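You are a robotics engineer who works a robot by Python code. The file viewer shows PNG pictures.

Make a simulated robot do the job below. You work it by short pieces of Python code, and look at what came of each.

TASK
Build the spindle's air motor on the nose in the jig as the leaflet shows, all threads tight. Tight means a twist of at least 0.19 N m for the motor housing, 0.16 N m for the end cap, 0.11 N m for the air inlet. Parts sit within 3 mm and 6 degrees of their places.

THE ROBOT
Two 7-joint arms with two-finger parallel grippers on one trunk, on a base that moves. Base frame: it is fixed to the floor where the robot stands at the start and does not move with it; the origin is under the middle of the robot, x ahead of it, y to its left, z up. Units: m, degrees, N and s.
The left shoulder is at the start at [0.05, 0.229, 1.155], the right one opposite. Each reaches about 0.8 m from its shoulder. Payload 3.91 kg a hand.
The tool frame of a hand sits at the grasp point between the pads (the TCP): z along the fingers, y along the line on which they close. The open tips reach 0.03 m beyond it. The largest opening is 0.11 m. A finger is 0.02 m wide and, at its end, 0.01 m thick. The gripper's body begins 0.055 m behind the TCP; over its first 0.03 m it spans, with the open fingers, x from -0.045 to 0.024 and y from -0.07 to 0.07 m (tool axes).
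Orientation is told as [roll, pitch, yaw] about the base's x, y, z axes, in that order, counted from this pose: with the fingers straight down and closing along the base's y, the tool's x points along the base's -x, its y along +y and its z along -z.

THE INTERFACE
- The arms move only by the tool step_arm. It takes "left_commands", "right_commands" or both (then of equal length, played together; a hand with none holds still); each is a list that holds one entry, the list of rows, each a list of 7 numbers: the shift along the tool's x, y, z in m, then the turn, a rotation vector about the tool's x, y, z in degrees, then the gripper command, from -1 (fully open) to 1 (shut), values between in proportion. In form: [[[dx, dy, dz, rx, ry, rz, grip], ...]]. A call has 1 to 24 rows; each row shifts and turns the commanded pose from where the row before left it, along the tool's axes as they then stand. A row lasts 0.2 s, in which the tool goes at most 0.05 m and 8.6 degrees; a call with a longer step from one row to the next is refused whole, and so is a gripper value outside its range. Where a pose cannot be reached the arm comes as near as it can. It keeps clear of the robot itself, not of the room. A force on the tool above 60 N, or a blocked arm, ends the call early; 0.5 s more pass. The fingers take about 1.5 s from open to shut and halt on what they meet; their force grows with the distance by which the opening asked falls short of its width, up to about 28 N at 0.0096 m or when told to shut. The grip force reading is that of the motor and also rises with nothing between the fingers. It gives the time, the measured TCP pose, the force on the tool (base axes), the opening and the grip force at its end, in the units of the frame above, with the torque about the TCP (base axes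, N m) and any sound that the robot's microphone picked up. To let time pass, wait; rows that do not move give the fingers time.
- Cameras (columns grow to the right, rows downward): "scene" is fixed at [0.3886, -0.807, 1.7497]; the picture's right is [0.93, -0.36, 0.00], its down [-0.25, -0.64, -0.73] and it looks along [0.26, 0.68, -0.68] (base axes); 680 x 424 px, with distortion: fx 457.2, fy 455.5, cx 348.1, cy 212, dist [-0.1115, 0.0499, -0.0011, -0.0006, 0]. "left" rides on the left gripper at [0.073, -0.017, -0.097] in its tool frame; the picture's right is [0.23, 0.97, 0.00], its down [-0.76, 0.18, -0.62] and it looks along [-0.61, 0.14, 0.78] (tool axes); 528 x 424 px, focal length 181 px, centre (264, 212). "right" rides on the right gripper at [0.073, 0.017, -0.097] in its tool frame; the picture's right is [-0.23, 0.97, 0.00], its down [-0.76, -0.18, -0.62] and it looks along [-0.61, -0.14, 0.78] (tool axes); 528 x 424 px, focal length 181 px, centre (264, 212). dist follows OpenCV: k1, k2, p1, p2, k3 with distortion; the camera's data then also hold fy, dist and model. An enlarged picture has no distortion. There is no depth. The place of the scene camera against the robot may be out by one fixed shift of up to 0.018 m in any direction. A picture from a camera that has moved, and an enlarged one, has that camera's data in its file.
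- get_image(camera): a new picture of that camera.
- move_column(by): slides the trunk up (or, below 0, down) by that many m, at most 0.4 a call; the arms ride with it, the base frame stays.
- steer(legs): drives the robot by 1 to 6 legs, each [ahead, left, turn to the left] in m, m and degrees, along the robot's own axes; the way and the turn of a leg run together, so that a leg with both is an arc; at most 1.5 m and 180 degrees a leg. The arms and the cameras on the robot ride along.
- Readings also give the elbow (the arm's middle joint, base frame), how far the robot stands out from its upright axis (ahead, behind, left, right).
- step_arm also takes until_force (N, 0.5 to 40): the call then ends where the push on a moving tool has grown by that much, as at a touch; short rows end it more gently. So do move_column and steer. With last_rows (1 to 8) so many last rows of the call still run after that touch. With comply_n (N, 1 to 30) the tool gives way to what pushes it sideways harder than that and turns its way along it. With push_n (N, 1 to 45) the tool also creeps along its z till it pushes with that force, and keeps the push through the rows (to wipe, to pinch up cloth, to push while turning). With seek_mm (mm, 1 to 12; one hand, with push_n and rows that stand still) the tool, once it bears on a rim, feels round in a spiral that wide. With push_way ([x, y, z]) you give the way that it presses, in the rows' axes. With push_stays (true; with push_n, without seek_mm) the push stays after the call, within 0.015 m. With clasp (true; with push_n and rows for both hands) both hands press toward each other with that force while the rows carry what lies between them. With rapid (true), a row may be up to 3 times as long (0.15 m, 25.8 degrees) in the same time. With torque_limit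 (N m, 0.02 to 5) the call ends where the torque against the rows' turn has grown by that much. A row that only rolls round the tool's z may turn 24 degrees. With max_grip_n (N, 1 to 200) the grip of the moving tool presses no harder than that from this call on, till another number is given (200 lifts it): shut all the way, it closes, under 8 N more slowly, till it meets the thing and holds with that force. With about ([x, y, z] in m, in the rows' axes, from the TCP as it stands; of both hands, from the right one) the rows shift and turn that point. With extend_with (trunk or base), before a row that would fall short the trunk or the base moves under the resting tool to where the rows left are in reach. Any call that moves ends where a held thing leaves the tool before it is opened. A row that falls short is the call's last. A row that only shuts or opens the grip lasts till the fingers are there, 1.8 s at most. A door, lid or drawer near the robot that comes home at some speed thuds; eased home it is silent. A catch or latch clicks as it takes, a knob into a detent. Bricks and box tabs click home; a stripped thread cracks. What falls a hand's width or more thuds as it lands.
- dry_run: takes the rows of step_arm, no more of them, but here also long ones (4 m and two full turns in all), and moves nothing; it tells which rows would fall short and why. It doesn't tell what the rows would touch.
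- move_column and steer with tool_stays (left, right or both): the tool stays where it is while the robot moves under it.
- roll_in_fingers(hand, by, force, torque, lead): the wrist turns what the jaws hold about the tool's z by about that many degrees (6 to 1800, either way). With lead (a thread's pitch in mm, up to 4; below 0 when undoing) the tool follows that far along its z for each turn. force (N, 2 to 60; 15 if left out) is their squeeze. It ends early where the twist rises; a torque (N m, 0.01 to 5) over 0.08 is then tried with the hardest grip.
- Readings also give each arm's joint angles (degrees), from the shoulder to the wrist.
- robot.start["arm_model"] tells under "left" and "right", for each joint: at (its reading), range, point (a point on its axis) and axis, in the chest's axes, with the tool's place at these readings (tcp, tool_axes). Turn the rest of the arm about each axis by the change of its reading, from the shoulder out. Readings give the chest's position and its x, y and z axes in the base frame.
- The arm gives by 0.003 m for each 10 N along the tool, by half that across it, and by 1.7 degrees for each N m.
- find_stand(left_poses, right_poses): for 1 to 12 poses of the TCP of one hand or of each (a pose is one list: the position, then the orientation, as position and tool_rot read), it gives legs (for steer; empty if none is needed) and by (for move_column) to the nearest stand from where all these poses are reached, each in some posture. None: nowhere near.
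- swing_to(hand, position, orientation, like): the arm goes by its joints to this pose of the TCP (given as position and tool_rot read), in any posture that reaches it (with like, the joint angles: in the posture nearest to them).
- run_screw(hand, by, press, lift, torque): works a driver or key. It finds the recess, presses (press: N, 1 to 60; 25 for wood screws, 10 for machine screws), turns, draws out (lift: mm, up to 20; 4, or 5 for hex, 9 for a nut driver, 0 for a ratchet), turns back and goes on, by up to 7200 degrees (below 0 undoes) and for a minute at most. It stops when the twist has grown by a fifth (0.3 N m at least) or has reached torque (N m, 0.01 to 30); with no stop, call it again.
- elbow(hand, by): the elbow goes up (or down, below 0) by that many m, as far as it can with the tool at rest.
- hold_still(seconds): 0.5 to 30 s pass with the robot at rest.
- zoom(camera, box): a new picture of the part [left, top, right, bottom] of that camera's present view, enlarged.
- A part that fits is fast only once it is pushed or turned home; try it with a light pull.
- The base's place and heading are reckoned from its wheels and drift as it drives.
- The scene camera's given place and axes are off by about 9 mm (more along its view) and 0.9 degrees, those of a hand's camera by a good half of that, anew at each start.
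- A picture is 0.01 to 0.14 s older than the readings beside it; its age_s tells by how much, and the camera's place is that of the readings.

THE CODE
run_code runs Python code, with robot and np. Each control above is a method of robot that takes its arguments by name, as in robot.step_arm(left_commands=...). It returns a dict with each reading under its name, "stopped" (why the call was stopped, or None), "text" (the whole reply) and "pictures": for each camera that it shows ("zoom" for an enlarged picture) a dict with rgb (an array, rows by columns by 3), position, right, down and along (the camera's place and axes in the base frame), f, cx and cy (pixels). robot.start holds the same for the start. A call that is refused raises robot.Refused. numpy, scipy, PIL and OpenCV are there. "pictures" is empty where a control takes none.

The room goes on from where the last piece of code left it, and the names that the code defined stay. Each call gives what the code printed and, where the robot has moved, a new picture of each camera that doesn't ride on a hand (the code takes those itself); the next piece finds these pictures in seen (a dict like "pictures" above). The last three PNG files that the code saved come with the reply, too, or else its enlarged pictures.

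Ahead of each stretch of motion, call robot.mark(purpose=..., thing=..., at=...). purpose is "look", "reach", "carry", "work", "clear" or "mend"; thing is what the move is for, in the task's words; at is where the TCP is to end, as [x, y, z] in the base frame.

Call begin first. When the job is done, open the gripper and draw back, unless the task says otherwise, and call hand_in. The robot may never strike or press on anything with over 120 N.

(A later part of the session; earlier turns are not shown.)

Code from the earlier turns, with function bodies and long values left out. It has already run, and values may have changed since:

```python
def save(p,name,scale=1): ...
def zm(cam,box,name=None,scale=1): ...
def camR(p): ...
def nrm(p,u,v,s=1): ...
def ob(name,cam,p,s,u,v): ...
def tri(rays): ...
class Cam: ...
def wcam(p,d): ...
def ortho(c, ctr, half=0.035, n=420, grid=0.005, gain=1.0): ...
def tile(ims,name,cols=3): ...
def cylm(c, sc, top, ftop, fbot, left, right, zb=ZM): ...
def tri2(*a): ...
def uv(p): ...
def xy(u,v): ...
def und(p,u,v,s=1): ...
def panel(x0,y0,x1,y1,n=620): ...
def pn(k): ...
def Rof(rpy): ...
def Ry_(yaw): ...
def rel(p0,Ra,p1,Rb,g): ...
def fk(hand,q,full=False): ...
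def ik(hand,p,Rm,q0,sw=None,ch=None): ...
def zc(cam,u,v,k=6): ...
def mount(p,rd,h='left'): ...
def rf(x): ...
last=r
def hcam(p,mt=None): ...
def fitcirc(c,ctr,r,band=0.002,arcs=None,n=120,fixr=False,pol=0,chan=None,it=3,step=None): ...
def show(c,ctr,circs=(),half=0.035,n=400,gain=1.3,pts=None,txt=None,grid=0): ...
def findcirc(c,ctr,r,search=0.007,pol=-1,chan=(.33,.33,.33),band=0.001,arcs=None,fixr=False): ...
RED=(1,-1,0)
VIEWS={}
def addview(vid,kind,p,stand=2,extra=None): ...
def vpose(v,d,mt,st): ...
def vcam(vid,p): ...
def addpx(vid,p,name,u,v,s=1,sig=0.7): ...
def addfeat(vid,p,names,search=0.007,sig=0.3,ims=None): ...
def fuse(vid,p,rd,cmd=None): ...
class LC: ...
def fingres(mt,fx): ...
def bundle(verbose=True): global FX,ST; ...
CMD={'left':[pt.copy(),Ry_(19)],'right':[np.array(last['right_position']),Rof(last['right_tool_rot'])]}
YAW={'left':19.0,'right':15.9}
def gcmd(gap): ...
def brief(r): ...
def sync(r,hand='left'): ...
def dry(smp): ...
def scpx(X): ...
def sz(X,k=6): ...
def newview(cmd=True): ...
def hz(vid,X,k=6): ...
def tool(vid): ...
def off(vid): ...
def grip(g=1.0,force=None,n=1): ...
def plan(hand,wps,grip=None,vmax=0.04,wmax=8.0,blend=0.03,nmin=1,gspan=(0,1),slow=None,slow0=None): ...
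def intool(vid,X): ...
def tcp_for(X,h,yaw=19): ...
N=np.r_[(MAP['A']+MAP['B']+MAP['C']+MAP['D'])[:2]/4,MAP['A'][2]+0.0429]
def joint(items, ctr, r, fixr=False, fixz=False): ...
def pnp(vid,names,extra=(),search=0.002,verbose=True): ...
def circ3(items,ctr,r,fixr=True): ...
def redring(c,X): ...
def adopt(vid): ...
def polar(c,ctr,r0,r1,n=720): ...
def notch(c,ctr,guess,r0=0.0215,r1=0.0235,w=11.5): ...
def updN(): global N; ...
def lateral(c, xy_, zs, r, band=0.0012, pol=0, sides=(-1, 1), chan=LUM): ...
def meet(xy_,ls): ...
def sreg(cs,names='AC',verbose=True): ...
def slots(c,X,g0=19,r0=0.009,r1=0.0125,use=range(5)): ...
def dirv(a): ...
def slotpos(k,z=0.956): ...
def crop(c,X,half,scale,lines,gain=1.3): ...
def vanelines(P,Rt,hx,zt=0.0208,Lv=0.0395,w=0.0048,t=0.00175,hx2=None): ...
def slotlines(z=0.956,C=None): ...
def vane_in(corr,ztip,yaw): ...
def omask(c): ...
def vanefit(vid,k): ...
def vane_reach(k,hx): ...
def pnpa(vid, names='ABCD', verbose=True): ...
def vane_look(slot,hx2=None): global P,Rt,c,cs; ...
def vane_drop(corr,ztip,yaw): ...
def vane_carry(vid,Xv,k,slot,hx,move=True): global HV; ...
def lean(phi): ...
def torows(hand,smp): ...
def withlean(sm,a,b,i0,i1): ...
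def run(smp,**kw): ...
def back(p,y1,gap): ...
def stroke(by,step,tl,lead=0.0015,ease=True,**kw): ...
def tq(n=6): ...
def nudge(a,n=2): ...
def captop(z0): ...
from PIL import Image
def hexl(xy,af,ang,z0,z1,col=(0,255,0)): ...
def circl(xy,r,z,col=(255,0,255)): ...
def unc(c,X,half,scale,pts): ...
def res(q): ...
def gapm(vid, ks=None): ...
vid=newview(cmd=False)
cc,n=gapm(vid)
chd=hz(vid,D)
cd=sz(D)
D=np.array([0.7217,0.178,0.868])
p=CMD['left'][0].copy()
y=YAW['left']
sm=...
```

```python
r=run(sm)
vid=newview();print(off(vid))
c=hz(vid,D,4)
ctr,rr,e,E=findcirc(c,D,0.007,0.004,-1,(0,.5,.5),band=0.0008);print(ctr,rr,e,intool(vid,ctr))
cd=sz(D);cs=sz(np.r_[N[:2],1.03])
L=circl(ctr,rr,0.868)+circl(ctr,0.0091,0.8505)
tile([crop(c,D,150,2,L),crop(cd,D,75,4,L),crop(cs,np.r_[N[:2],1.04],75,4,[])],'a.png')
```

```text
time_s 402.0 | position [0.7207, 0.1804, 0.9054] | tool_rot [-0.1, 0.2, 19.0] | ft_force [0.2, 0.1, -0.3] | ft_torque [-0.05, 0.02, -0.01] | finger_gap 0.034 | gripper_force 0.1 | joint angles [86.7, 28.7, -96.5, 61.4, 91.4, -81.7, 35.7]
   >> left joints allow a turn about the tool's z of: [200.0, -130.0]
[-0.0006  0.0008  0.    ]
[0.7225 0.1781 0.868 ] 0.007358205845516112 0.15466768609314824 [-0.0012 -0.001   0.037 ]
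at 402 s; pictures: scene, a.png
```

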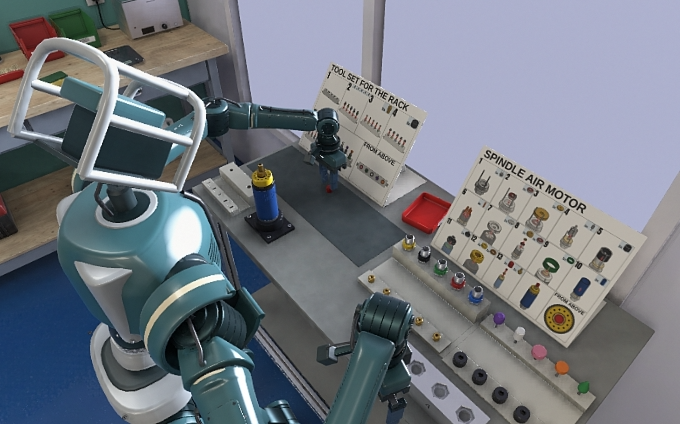

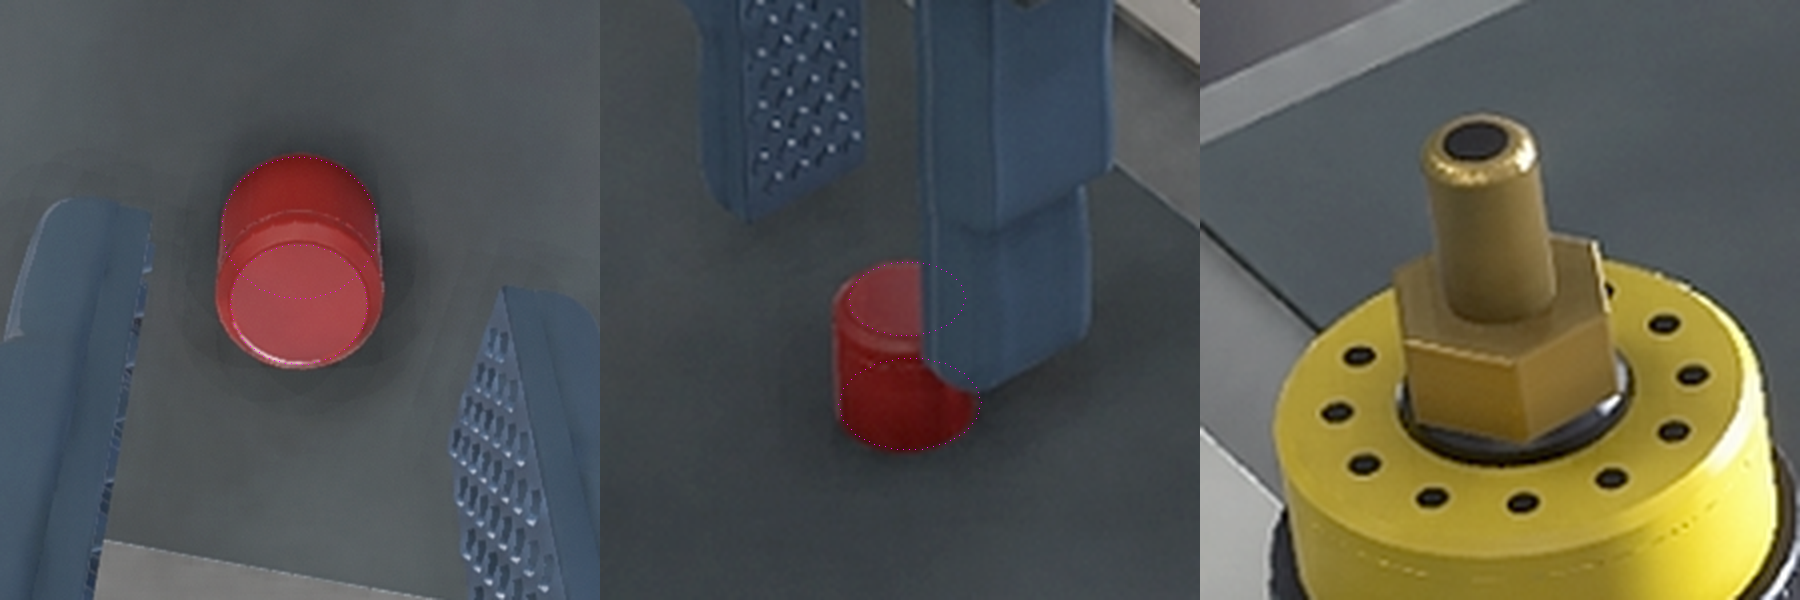

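```python
adopt(vid)
sm=plan('left',[(0.7221,0.1781,0.884,19)],grip=gcmd(0.026),vmax=0.009)
r=run(sm,until_force=8)
vid=newview();P,Rt=tool(vid);c=hz(vid,D,4)
ctr,rr,e,E=findcirc(c,np.r_[ctr[:2],0.8683],0.0072,0.003,-1,(0,.5,.5),band=0.0008);print(ctr,rr,e,intool(vid,ctr))
ok=np.abs(intool(vid,ctr)[:2]).max()<0.0015 and not r['stopped']
if ok:
    r=grip(1.0,200,1)
    vid=newview();c=hz(vid,D,4)
    ctr,rr,e,E=findcirc(c,ctr,0.0072,0.003,-1,(0,.5,.5),band=0.0008);print(ctr,rr,e,intool(vid,ctr))
    p=CMD['left'][0].copy()
    robot.mark(purpose='carry',thing='red dust cap',at=[N[0],N[1],1.080])
    sm=plan('left',[(p[0],p[1],0.97,19),(0.655,0.154,1.10,19),(N[0],N[1],1.125,19),(N[0],N[1],1.108,19)],blend=0.04,vmax=0.038,slow0=(0.005,0.012),slow=(0.008,0.01))
    print(np.array([np.r_[s[0],s[1],s[2]] for s in sm]).round(3));dry(sm)
tile([crop(c,D,180,2,circl(ctr,rr,ctr[2]))],'a.png')
```

```text
adopt [-0.55  0.78  0.01] rot [-0.03  0.18 18.99]
time_s 403.3 | position [0.7221, 0.1788, 0.8847] | tool_rot [-0.1, 0.3, 19.0] | ft_force [-0.7, -0.7, 0.3] | ft_torque [0.04, 0.01, 0.01] | finger_gap 0.0261 | gripper_force 0.1 | joint angles [84.5, 27.9, -96.6, 60.0, 90.5, -79.9, 35.2]
   >> left joints allow a turn about the tool's z of: [200.0, -130.0]
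[0.7228 0.1784 0.8683] 0.0074177552021079925 0.13124407207192756 [-0.0006 -0.0001  0.0162]
time_s 403.8 | position [0.7221, 0.1789, 0.8846] | tool_rot [-0.1, 0.3, 19.0] | ft_force [-1.0, 0.3, 0.1] | mean force [0.1, -0.23, 0.01] | ft_torque [-0.02, -0.01, 0.0] | finger_gap 0.0167 | gripper_force 28.0 | joint angles [84.5, 27.9, -96.6, 60.0, 90.5, -79.9, 35.2]
   >> left joints allow a turn about the tool's z of: [200.0, -130.0]
[0.723  0.1787 0.8683] 0.007454426742196152 0.15320985202902232 [-0.0009  0.0001  0.0161]
[[ 0.722  0.178  0.89  19.     1.   ]
 [ 0.722  0.178  0.906 19.     1.   ]
 [ 0.722  0.178  0.938 19.     1.   ]
 [ 0.716  0.176  0.973 19.     1.   ]
 [ 0.703  0.171  1.006 19.     1.   ]
 [ 0.687  0.166  1.038 19.     1.   ]
 [ 0.671  0.16   1.069 19.     1.   ]
 [ 0.648  0.151  1.095 19.     1.   ]
 [ 0.616  0.14   1.107 19.     1.   ]
 [ 0.583  0.128  1.113 19.     1.   ]
 [ 0.551  0.116  1.119 19.     1.   ]
 [ 0.53   0.108  1.121 19.     1.   ]
 [ 0.517  0.103  1.119 19.     1.   ]
 [ 0.515  0.103  1.112 19.     1.   ]
 [ 0.515  0.103  1.108 19.     1.   ]]
dry: every row is in reach
at 404 s; pictures: scene, a.png
```

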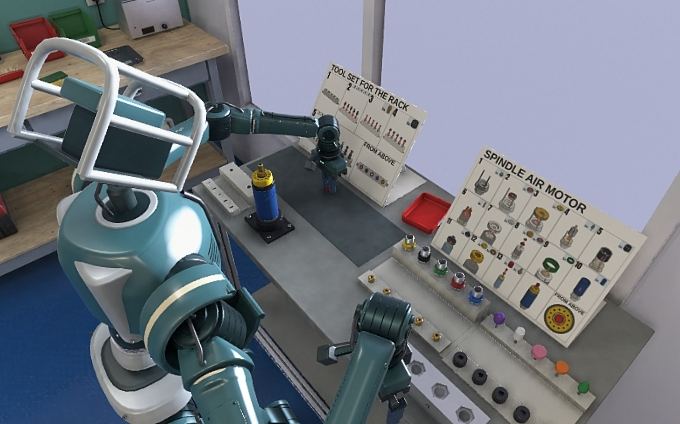

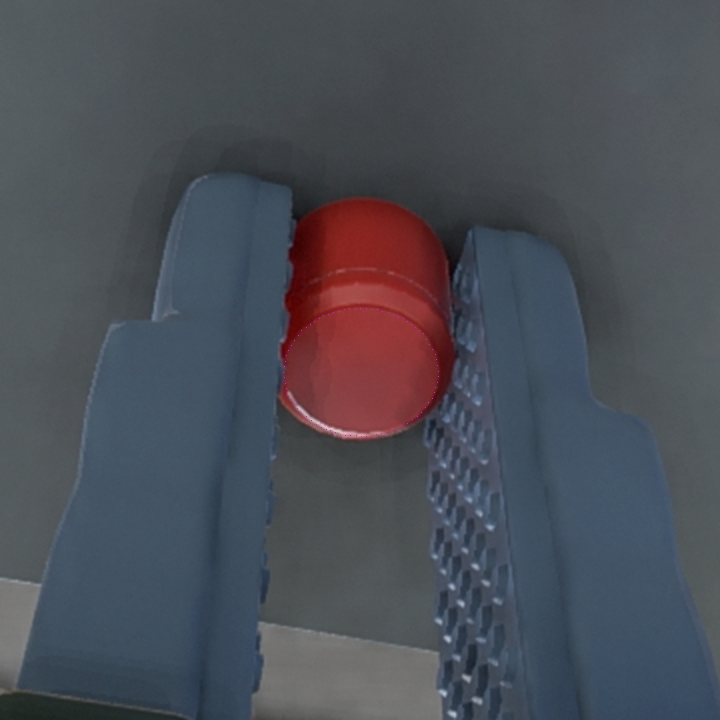

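```python
r=run(sm)
vid=newview();pnpa(vid);print(off(vid),tool(vid)[0])
P,Rt=tool(vid);X=P+Rt@np.array([-0.0009,0,0.0161]);c=hz(vid,X-[0,0,0.02],4)
ctr,rr,e,E=findcirc(c,X,0.0074,0.002,0,(0,.5,.5),band=0.0006);print('cap',ctr,rr,e,intool(vid,ctr))
NP=np.array([0.5151,0.1030,1.062])
cs=sz(np.r_[N[:2],1.06])
L=circl(ctr,rr,ctr[2])+circl(ctr,0.0091,ctr[2]-0.0178,(0,255,255))+circl(NP,0.0035,NP[2],(0,255,0))+circl(NP,0.006,NP[2]-0.002,(0,255,0))
tile([crop(c,X-[0,0,0.02],150,2.5,L),crop(cs,np.r_[N[:2],1.065],75,5,L)],'a.png')
```

```text
time_s 407.1 | position [0.5157, 0.1021, 1.1077] | tool_rot [-0.1, 0.3, 19.0] | ft_force [-0.2, -1.2, 0.3] | ft_torque [0.03, 0.0, 0.03] | finger_gap 0.0166 | gripper_force 27.9 | joint angles [110.7, 52.3, -86.7, 116.9, 110.7, -101.6, 70.1]
   >> left joints allow a turn about the tool's z of: [240.0, -100.0]
bolts ABC L85 d [-0.07 -0.3   0.14 -0.34  0.24 -0.7 ] res [ 0.2  0.3 -0.2 -0.  -0.  -0.3]
[ 0.0003 -0.0009  0.    ] [0.5155 0.102  1.108 ]
cap [0.5164 0.1024 1.0919] 0.007565603889174441 0.249819166891397 [-0.001   0.0001  0.0161]
at 407 s; pictures: scene, a.png
```

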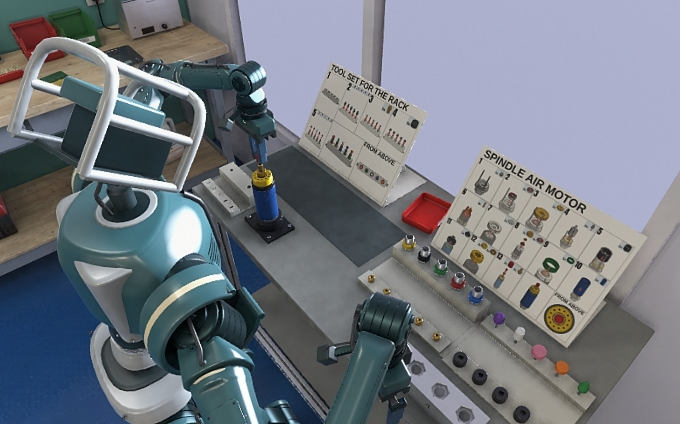

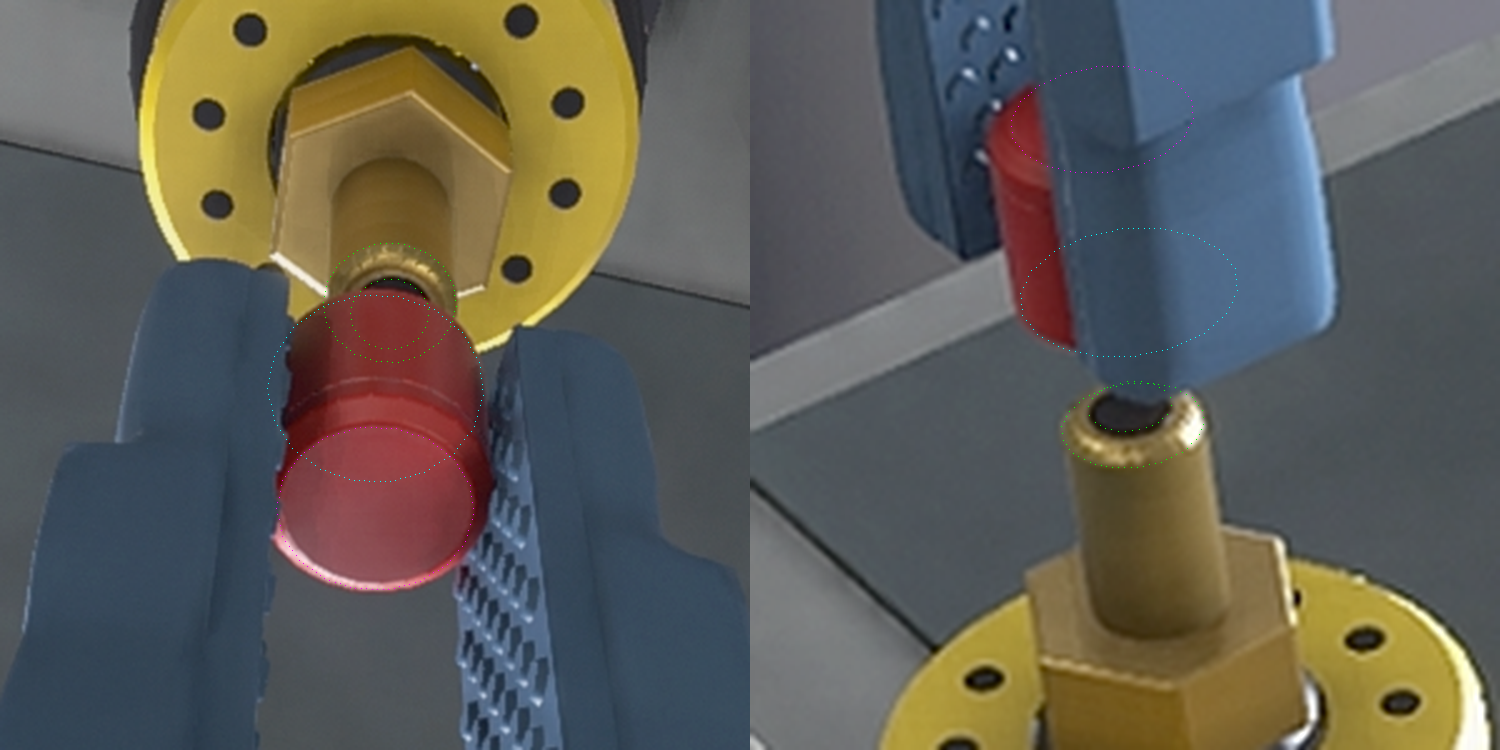

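```python
adopt(vid)
p=CMD['left'][0]+[-0.0013,0.0005,0];z0=p[2]
zs=np.r_[z0-0.002,z0-0.006,z0-0.009,np.arange(z0-0.011,1.0765,-0.002)]
r=run([(np.r_[p[:2],z],19,1.0) for z in zs],until_force=14)
print(CMD['left'][0])
r=robot.hold_still(seconds=0.5);print(r['left_position'],r['left_ft_force'],r['left_ft_torque'])
vid=newview(cmd=False);pnpa(vid);print(off(vid),tool(vid)[0])
P,Rt=tool(vid);X=P+Rt@np.array([-0.0009,0,0.0161]);c=hz(vid,X-[0,0,0.02],4)
ctr,rr,e,E=findcirc(c,X,0.0074,0.002,0,(0,.5,.5),band=0.0006);print('cap',ctr,rr,e,intool(vid,ctr))
cs=sz(np.r_[N[:2],1.06])
L=circl(ctr,rr,ctr[2])+circl(ctr,0.0091,ctr[2]-0.0178,(0,255,255))
tile([crop(c,X-[0,0,0.02],150,2.5,L),crop(cs,np.r_[N[:2],1.055],75,5,L)],'a.png')
```

```text
adopt [ 0.31 -0.88  0.  ] rot [-0.03  0.25 18.97]
time_s 410.1 | position [0.5148, 0.103, 1.0808] | tool_rot [-0.1, 0.1, 19.0] | ft_force [0.4, 0.5, 6.1] | ft_torque [0.05, -0.02, -0.01] | finger_gap 0.0166 | gripper_force 27.8 | joint angles [107.5, 53.5, -88.0, 119.4, 107.3, -98.8, 70.3]
   >> left joints allow a turn about the tool's z of: [240.0, -100.0]
[0.5142 0.1025 1.077 ]
[0.5148, 0.103, 1.0808] [-0.6, 0.3, 6.8] [0.01, -0.04, 0.0]
bolts ABC L86 d [ 0.25  0.02 -0.25  0.05 -0.22 -0.4 ] res [-0.2  0.2 -0.1 -0.2  0.3 -0. ]
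[0.0007 0.0003 0.0033] [0.5149 0.1028 1.0803]
cap [0.5154 0.1031 1.0642] 0.007283791680864812 0.3189443158022537 [-0.0006  0.0001  0.0161]
at 411 s; pictures: scene, a.png
```

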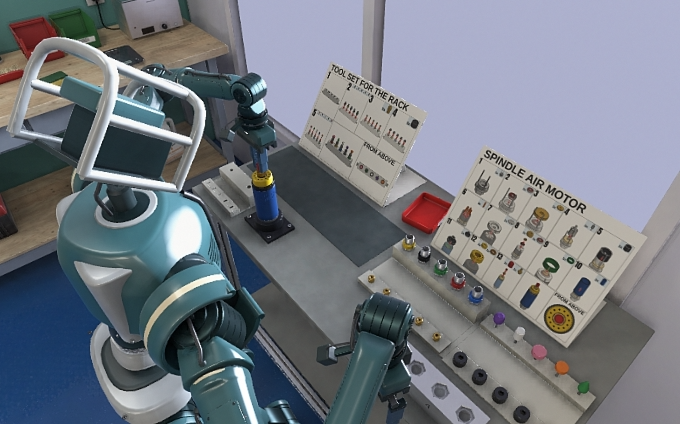

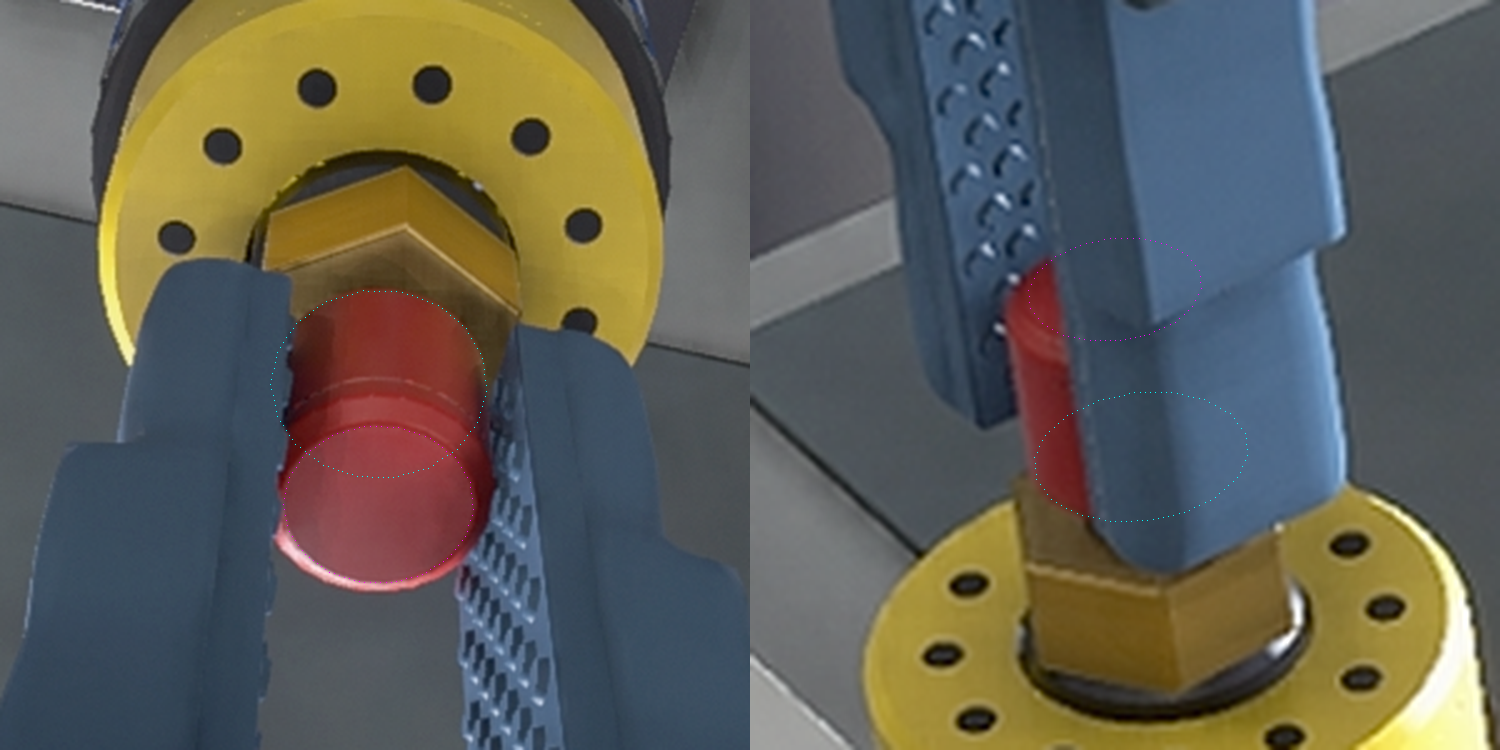

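```python
p=CMD['left'][0].copy();zb=tool(vid)[0][2]
robot.mark(purpose='work',thing='red dust cap',at=[p[0],p[1],1.080])
r=run([(p-[0,0,d],19,1.0) for d in [0.001,0.002,0.003,0.003]],until_force=10)
r=robot.hold_still(seconds=0.5);print(r['left_position'],r['left_ft_force'],r['left_ft_torque'],CMD['left'][0])
vid=newview(cmd=False);pnpa(vid);print(tool(vid)[0],zb)
P,Rt=tool(vid);X=P+Rt@np.array([-0.0009,0,0.0161]);c2=hz(vid,X-[0,0,0.02],4)
ctr2,rr,e,E=findcirc(c2,X,0.0074,0.002,0,(0,.5,.5),band=0.0006);print('cap',ctr2,rr,e,intool(vid,ctr2))
cs2=sz(np.r_[N[:2],1.06])
tile([crop(c2,X-[0,0,0.02],150,2.5,L),crop(cs2,np.r_[N[:2],1.055],75,5,L)],'a.png')
```

```text
time_s 411.6 | position [0.5146, 0.1031, 1.0808] | tool_rot [-0.1, -0.3, 19.2] | ft_force [1.9, 1.0, 13.7] | ft_torque [0.03, 0.08, 0.01] | finger_gap 0.0166 | gripper_force 27.2 | joint angles [107.5, 53.8, -87.9, 119.7, 107.0, -98.6, 70.5]
   >> left joints allow a turn about the tool's z of: [240.0, -100.0]
   >> heard: snap
[0.5146, 0.1031, 1.0808] [1.9, 0.1, 13.9] [0.01, 0.05, -0.03] [0.5142 0.1025 1.074 ]
bolts ABC L87 d [ 0.15 -0.25  0.09 -0.25 -0.   -0.43] res [ 0.3  0.2 -0.3  0.2 -0.  -0.4]
[0.5146 0.1025 1.08  ] 1.0802846509927675
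cap [0.5152 0.1028 1.0639] 0.0073191782745489825 0.2664031018450861 [-0.0006  0.0001  0.0161]
at 412 s; pictures: scene, a.png
```

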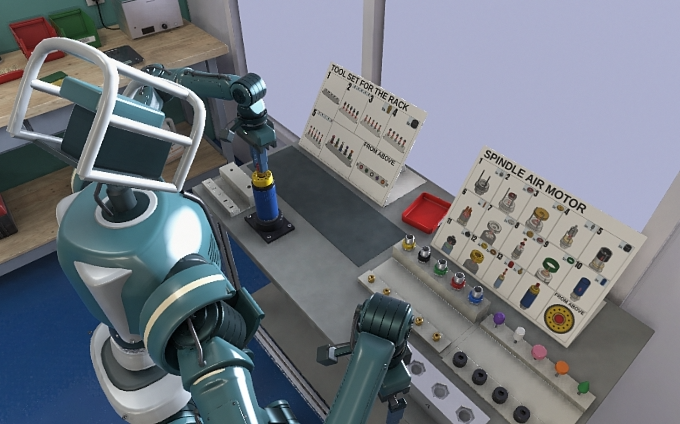

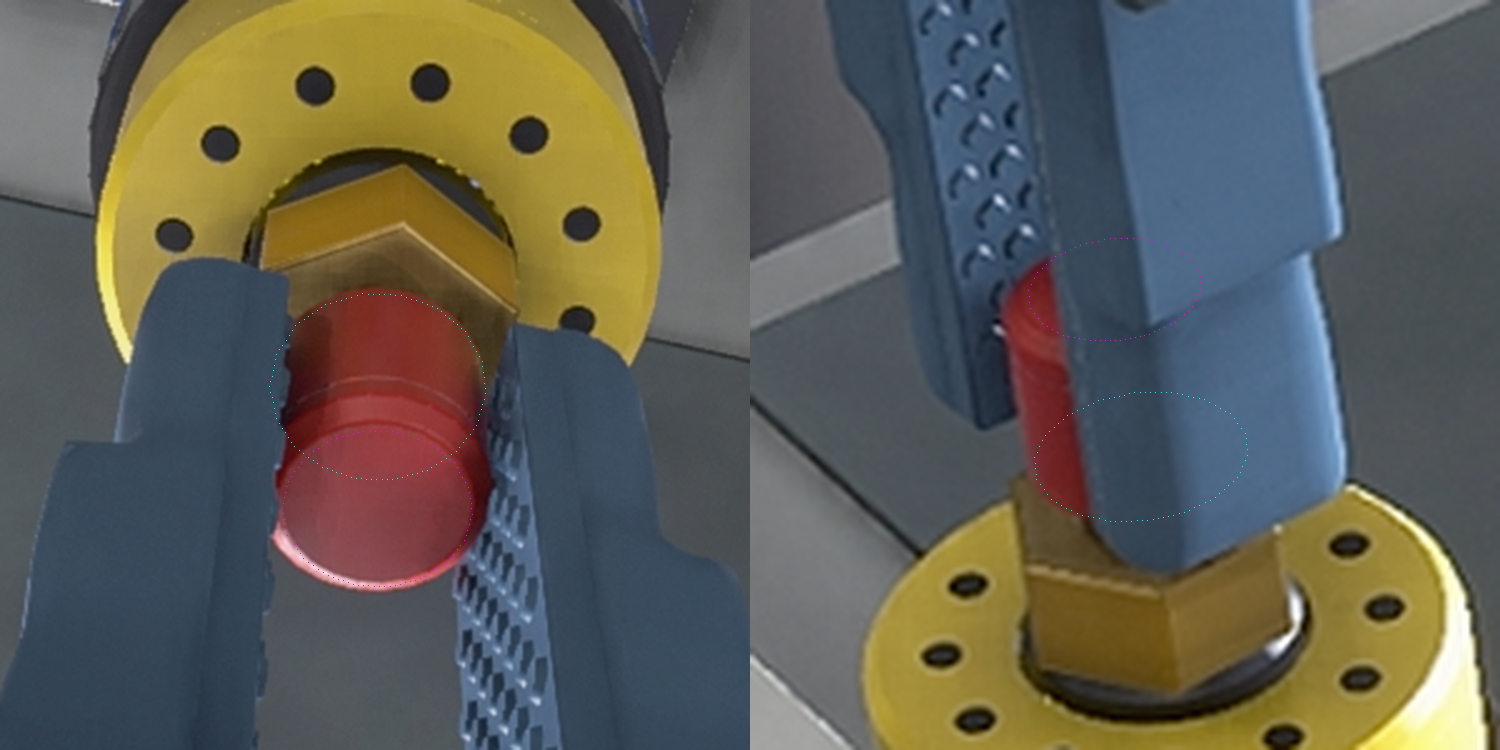

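```python
p=CMD['left'][0].copy()
robot.mark(purpose='clear',thing='red dust cap',at=[0.48,0.25,1.13])
run([(np.r_[p[:2],1.0775],19,1.0),(np.r_[p[:2],1.0795],19,1.0),(np.r_[p[:2],1.0798],19,gcmd(0.034)),(np.r_[p[:2],1.0802],19,gcmd(0.034))],quiet=True)
print(last['left_finger_gap'],last['left_ft_force'],last['left_position'])
sm=plan('left',[(p[0],p[1],1.128,19),(0.48,0.25,1.13,19)],grip=-1.0,gspan=(0.25,1),blend=0.018,vmax=0.035,slow0=(0.015,0.012))
print(np.array([np.r_[s[0],s[1],s[2]] for s in sm]).round(3))
t=dry(sm)
if last['left_finger_gap']>0.026:
    r=run(sm)
cs=sz(np.r_[N[:2],1.0]);cs0=sz(np.r_[N[:2],0.92])
tile([Image.fromarray(cs.img.astype(np.uint8)),Image.fromarray(cs0.img.astype(np.uint8))],'a.png')
tile([crop(cs,np.r_[N[:2],1.04],85,5,[])],'b.png')
```

```text
0.0335 [0.7, 0.0, 0.3] [0.5136, 0.1024, 1.0805]
[[ 0.514  0.102  1.086 19.     0.382]
 [ 0.514  0.102  1.096 19.     0.382]
 [ 0.514  0.103  1.112 19.    -1.   ]
 [ 0.51   0.121  1.128 19.    -1.   ]
 [ 0.503  0.152  1.129 19.    -1.   ]
 [ 0.496  0.183  1.129 19.    -1.   ]
 [ 0.489  0.213  1.13  19.    -1.   ]
 [ 0.483  0.238  1.13  19.    -1.   ]
 [ 0.48   0.25   1.13  19.    -1.   ]]
dry: every row is in reach
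time_s 415.5 | position [0.4789, 0.2493, 1.1308] | tool_rot [0.0, 0.0, 19.1] | ft_force [0.5, -0.4, -0.2] | ft_torque [0.0, 0.0, 0.05] | finger_gap 0.1101 | gripper_force 0.0 | joint angles [109.5, 71.9, -81.9, 109.3, 105.5, -112.8, 43.9]
   >> left joints allow a turn about the tool's z of: [210.0, -130.0]
at 416 s; pictures: scene, a.png, b.png
```

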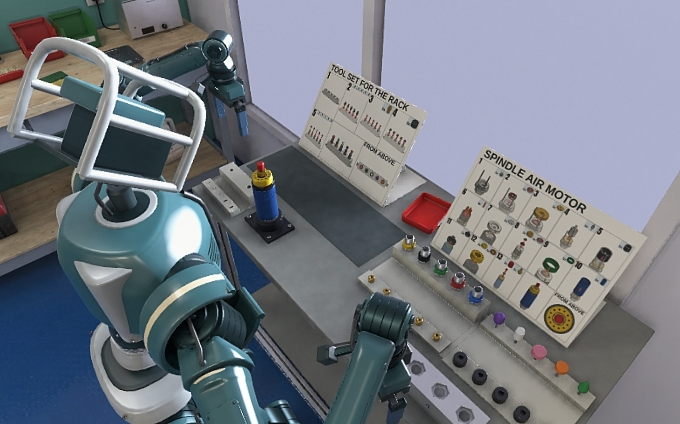

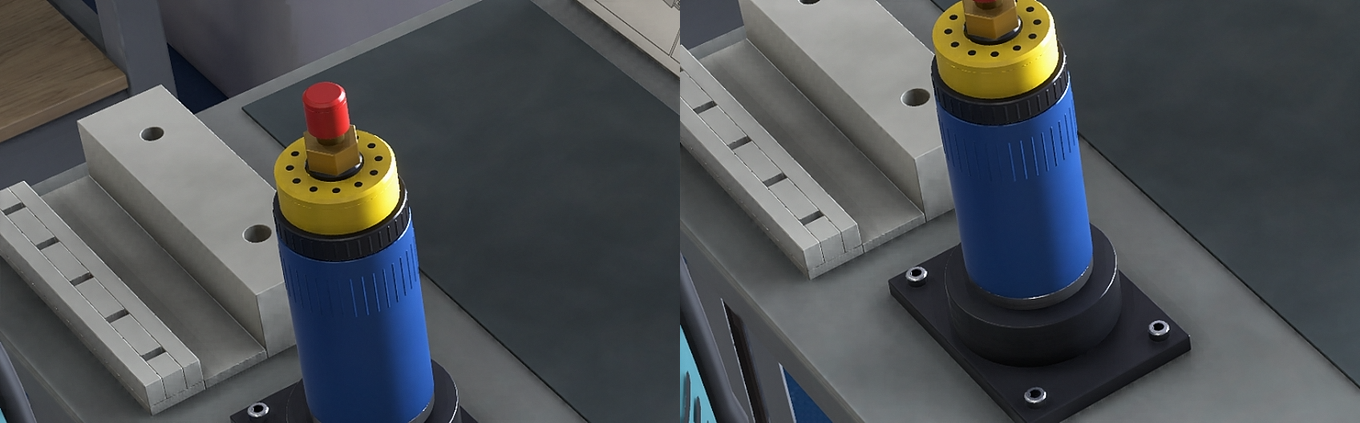

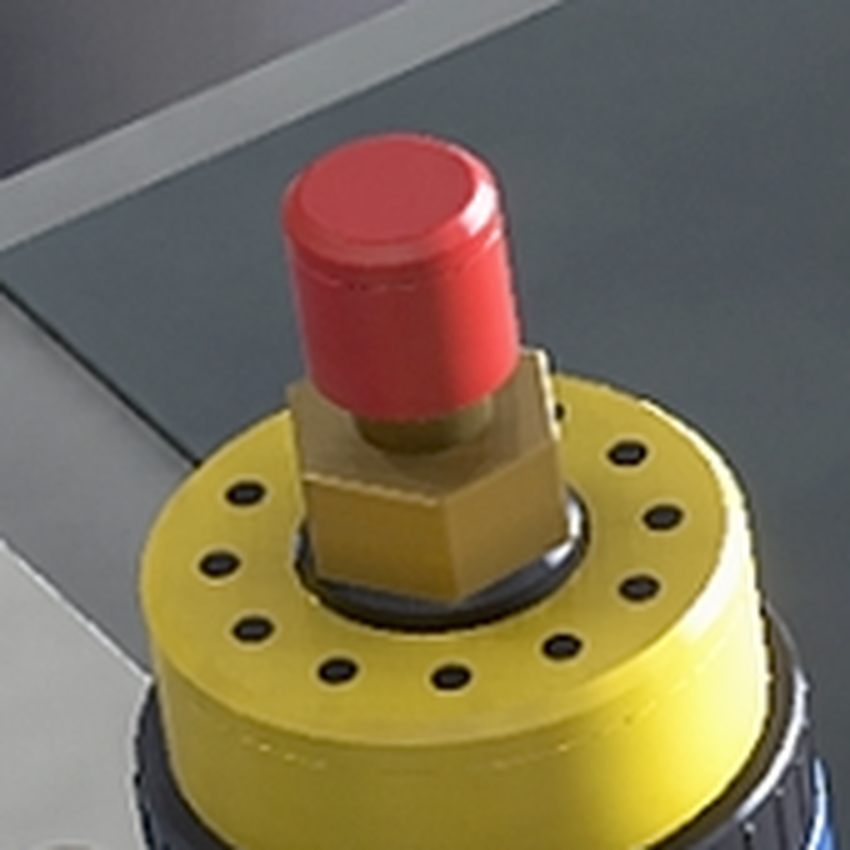

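```python
cs=sz(np.r_[N[:2],1.04])
ct,rr,e,E=findcirc(cs,np.array([0.5151,0.103,1.0645]),0.009,0.003,0,RED,band=0.001);print(ct,rr,e)
L=circl((0.5151,0.1029),0.0073,1.0648)+circl((0.5151,0.1029),0.0091,1.047,(0,255,255))+circl((0.5151,0.1029),0.006,1.042,(0,255,0))
lf=robot.zoom(camera='scene',box=[480,265,593,335])['pictures']['zoom']['rgb']
now=robot.get_image(camera='scene')['pictures']['scene']['rgb'];st0=robot.start['pictures']['scene']['rgb']
tile([crop(cs,np.r_[N[:2],1.045],70,3,L),Image.fromarray(lf)],'a.png')
tile([Image.fromarray(st0),Image.fromarray(now)],'b.png')
```

```text
[0.5151 0.1023 1.0645] 0.008976634317703139 0.2869523033786469
at 416 s; pictures: a.png, b.png
```

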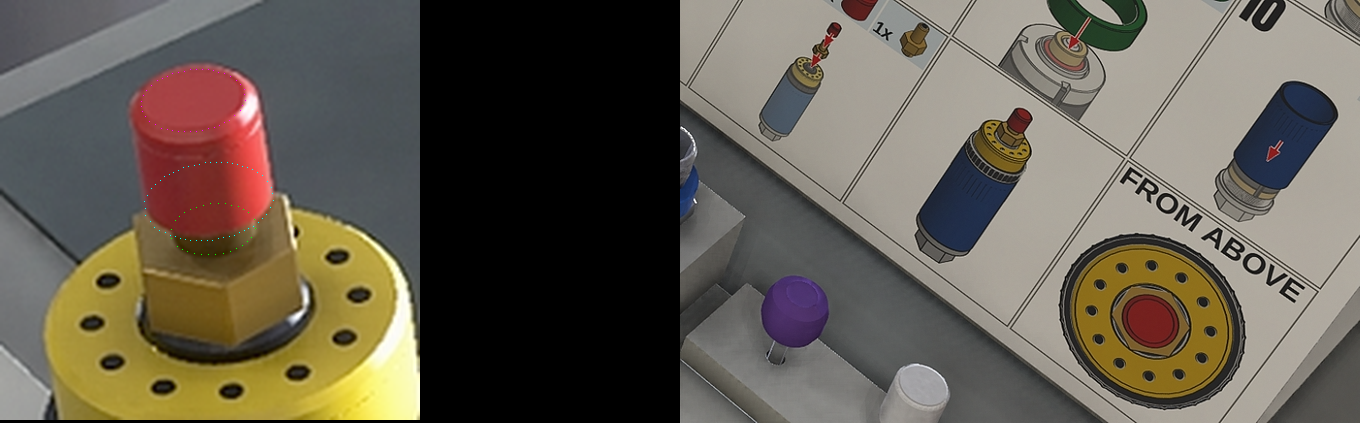

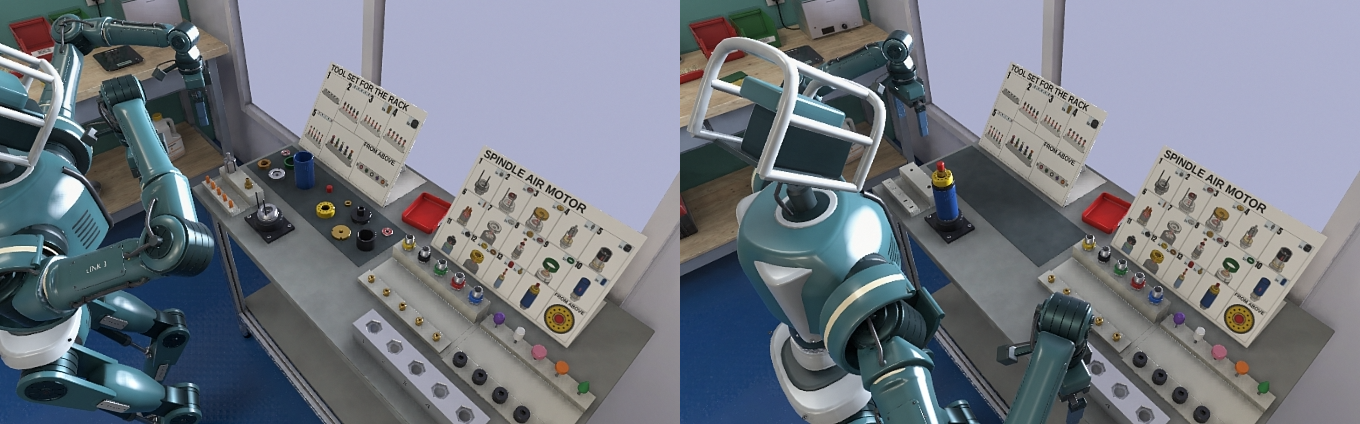

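Request:
hand_in()

```text
Handed in.
```

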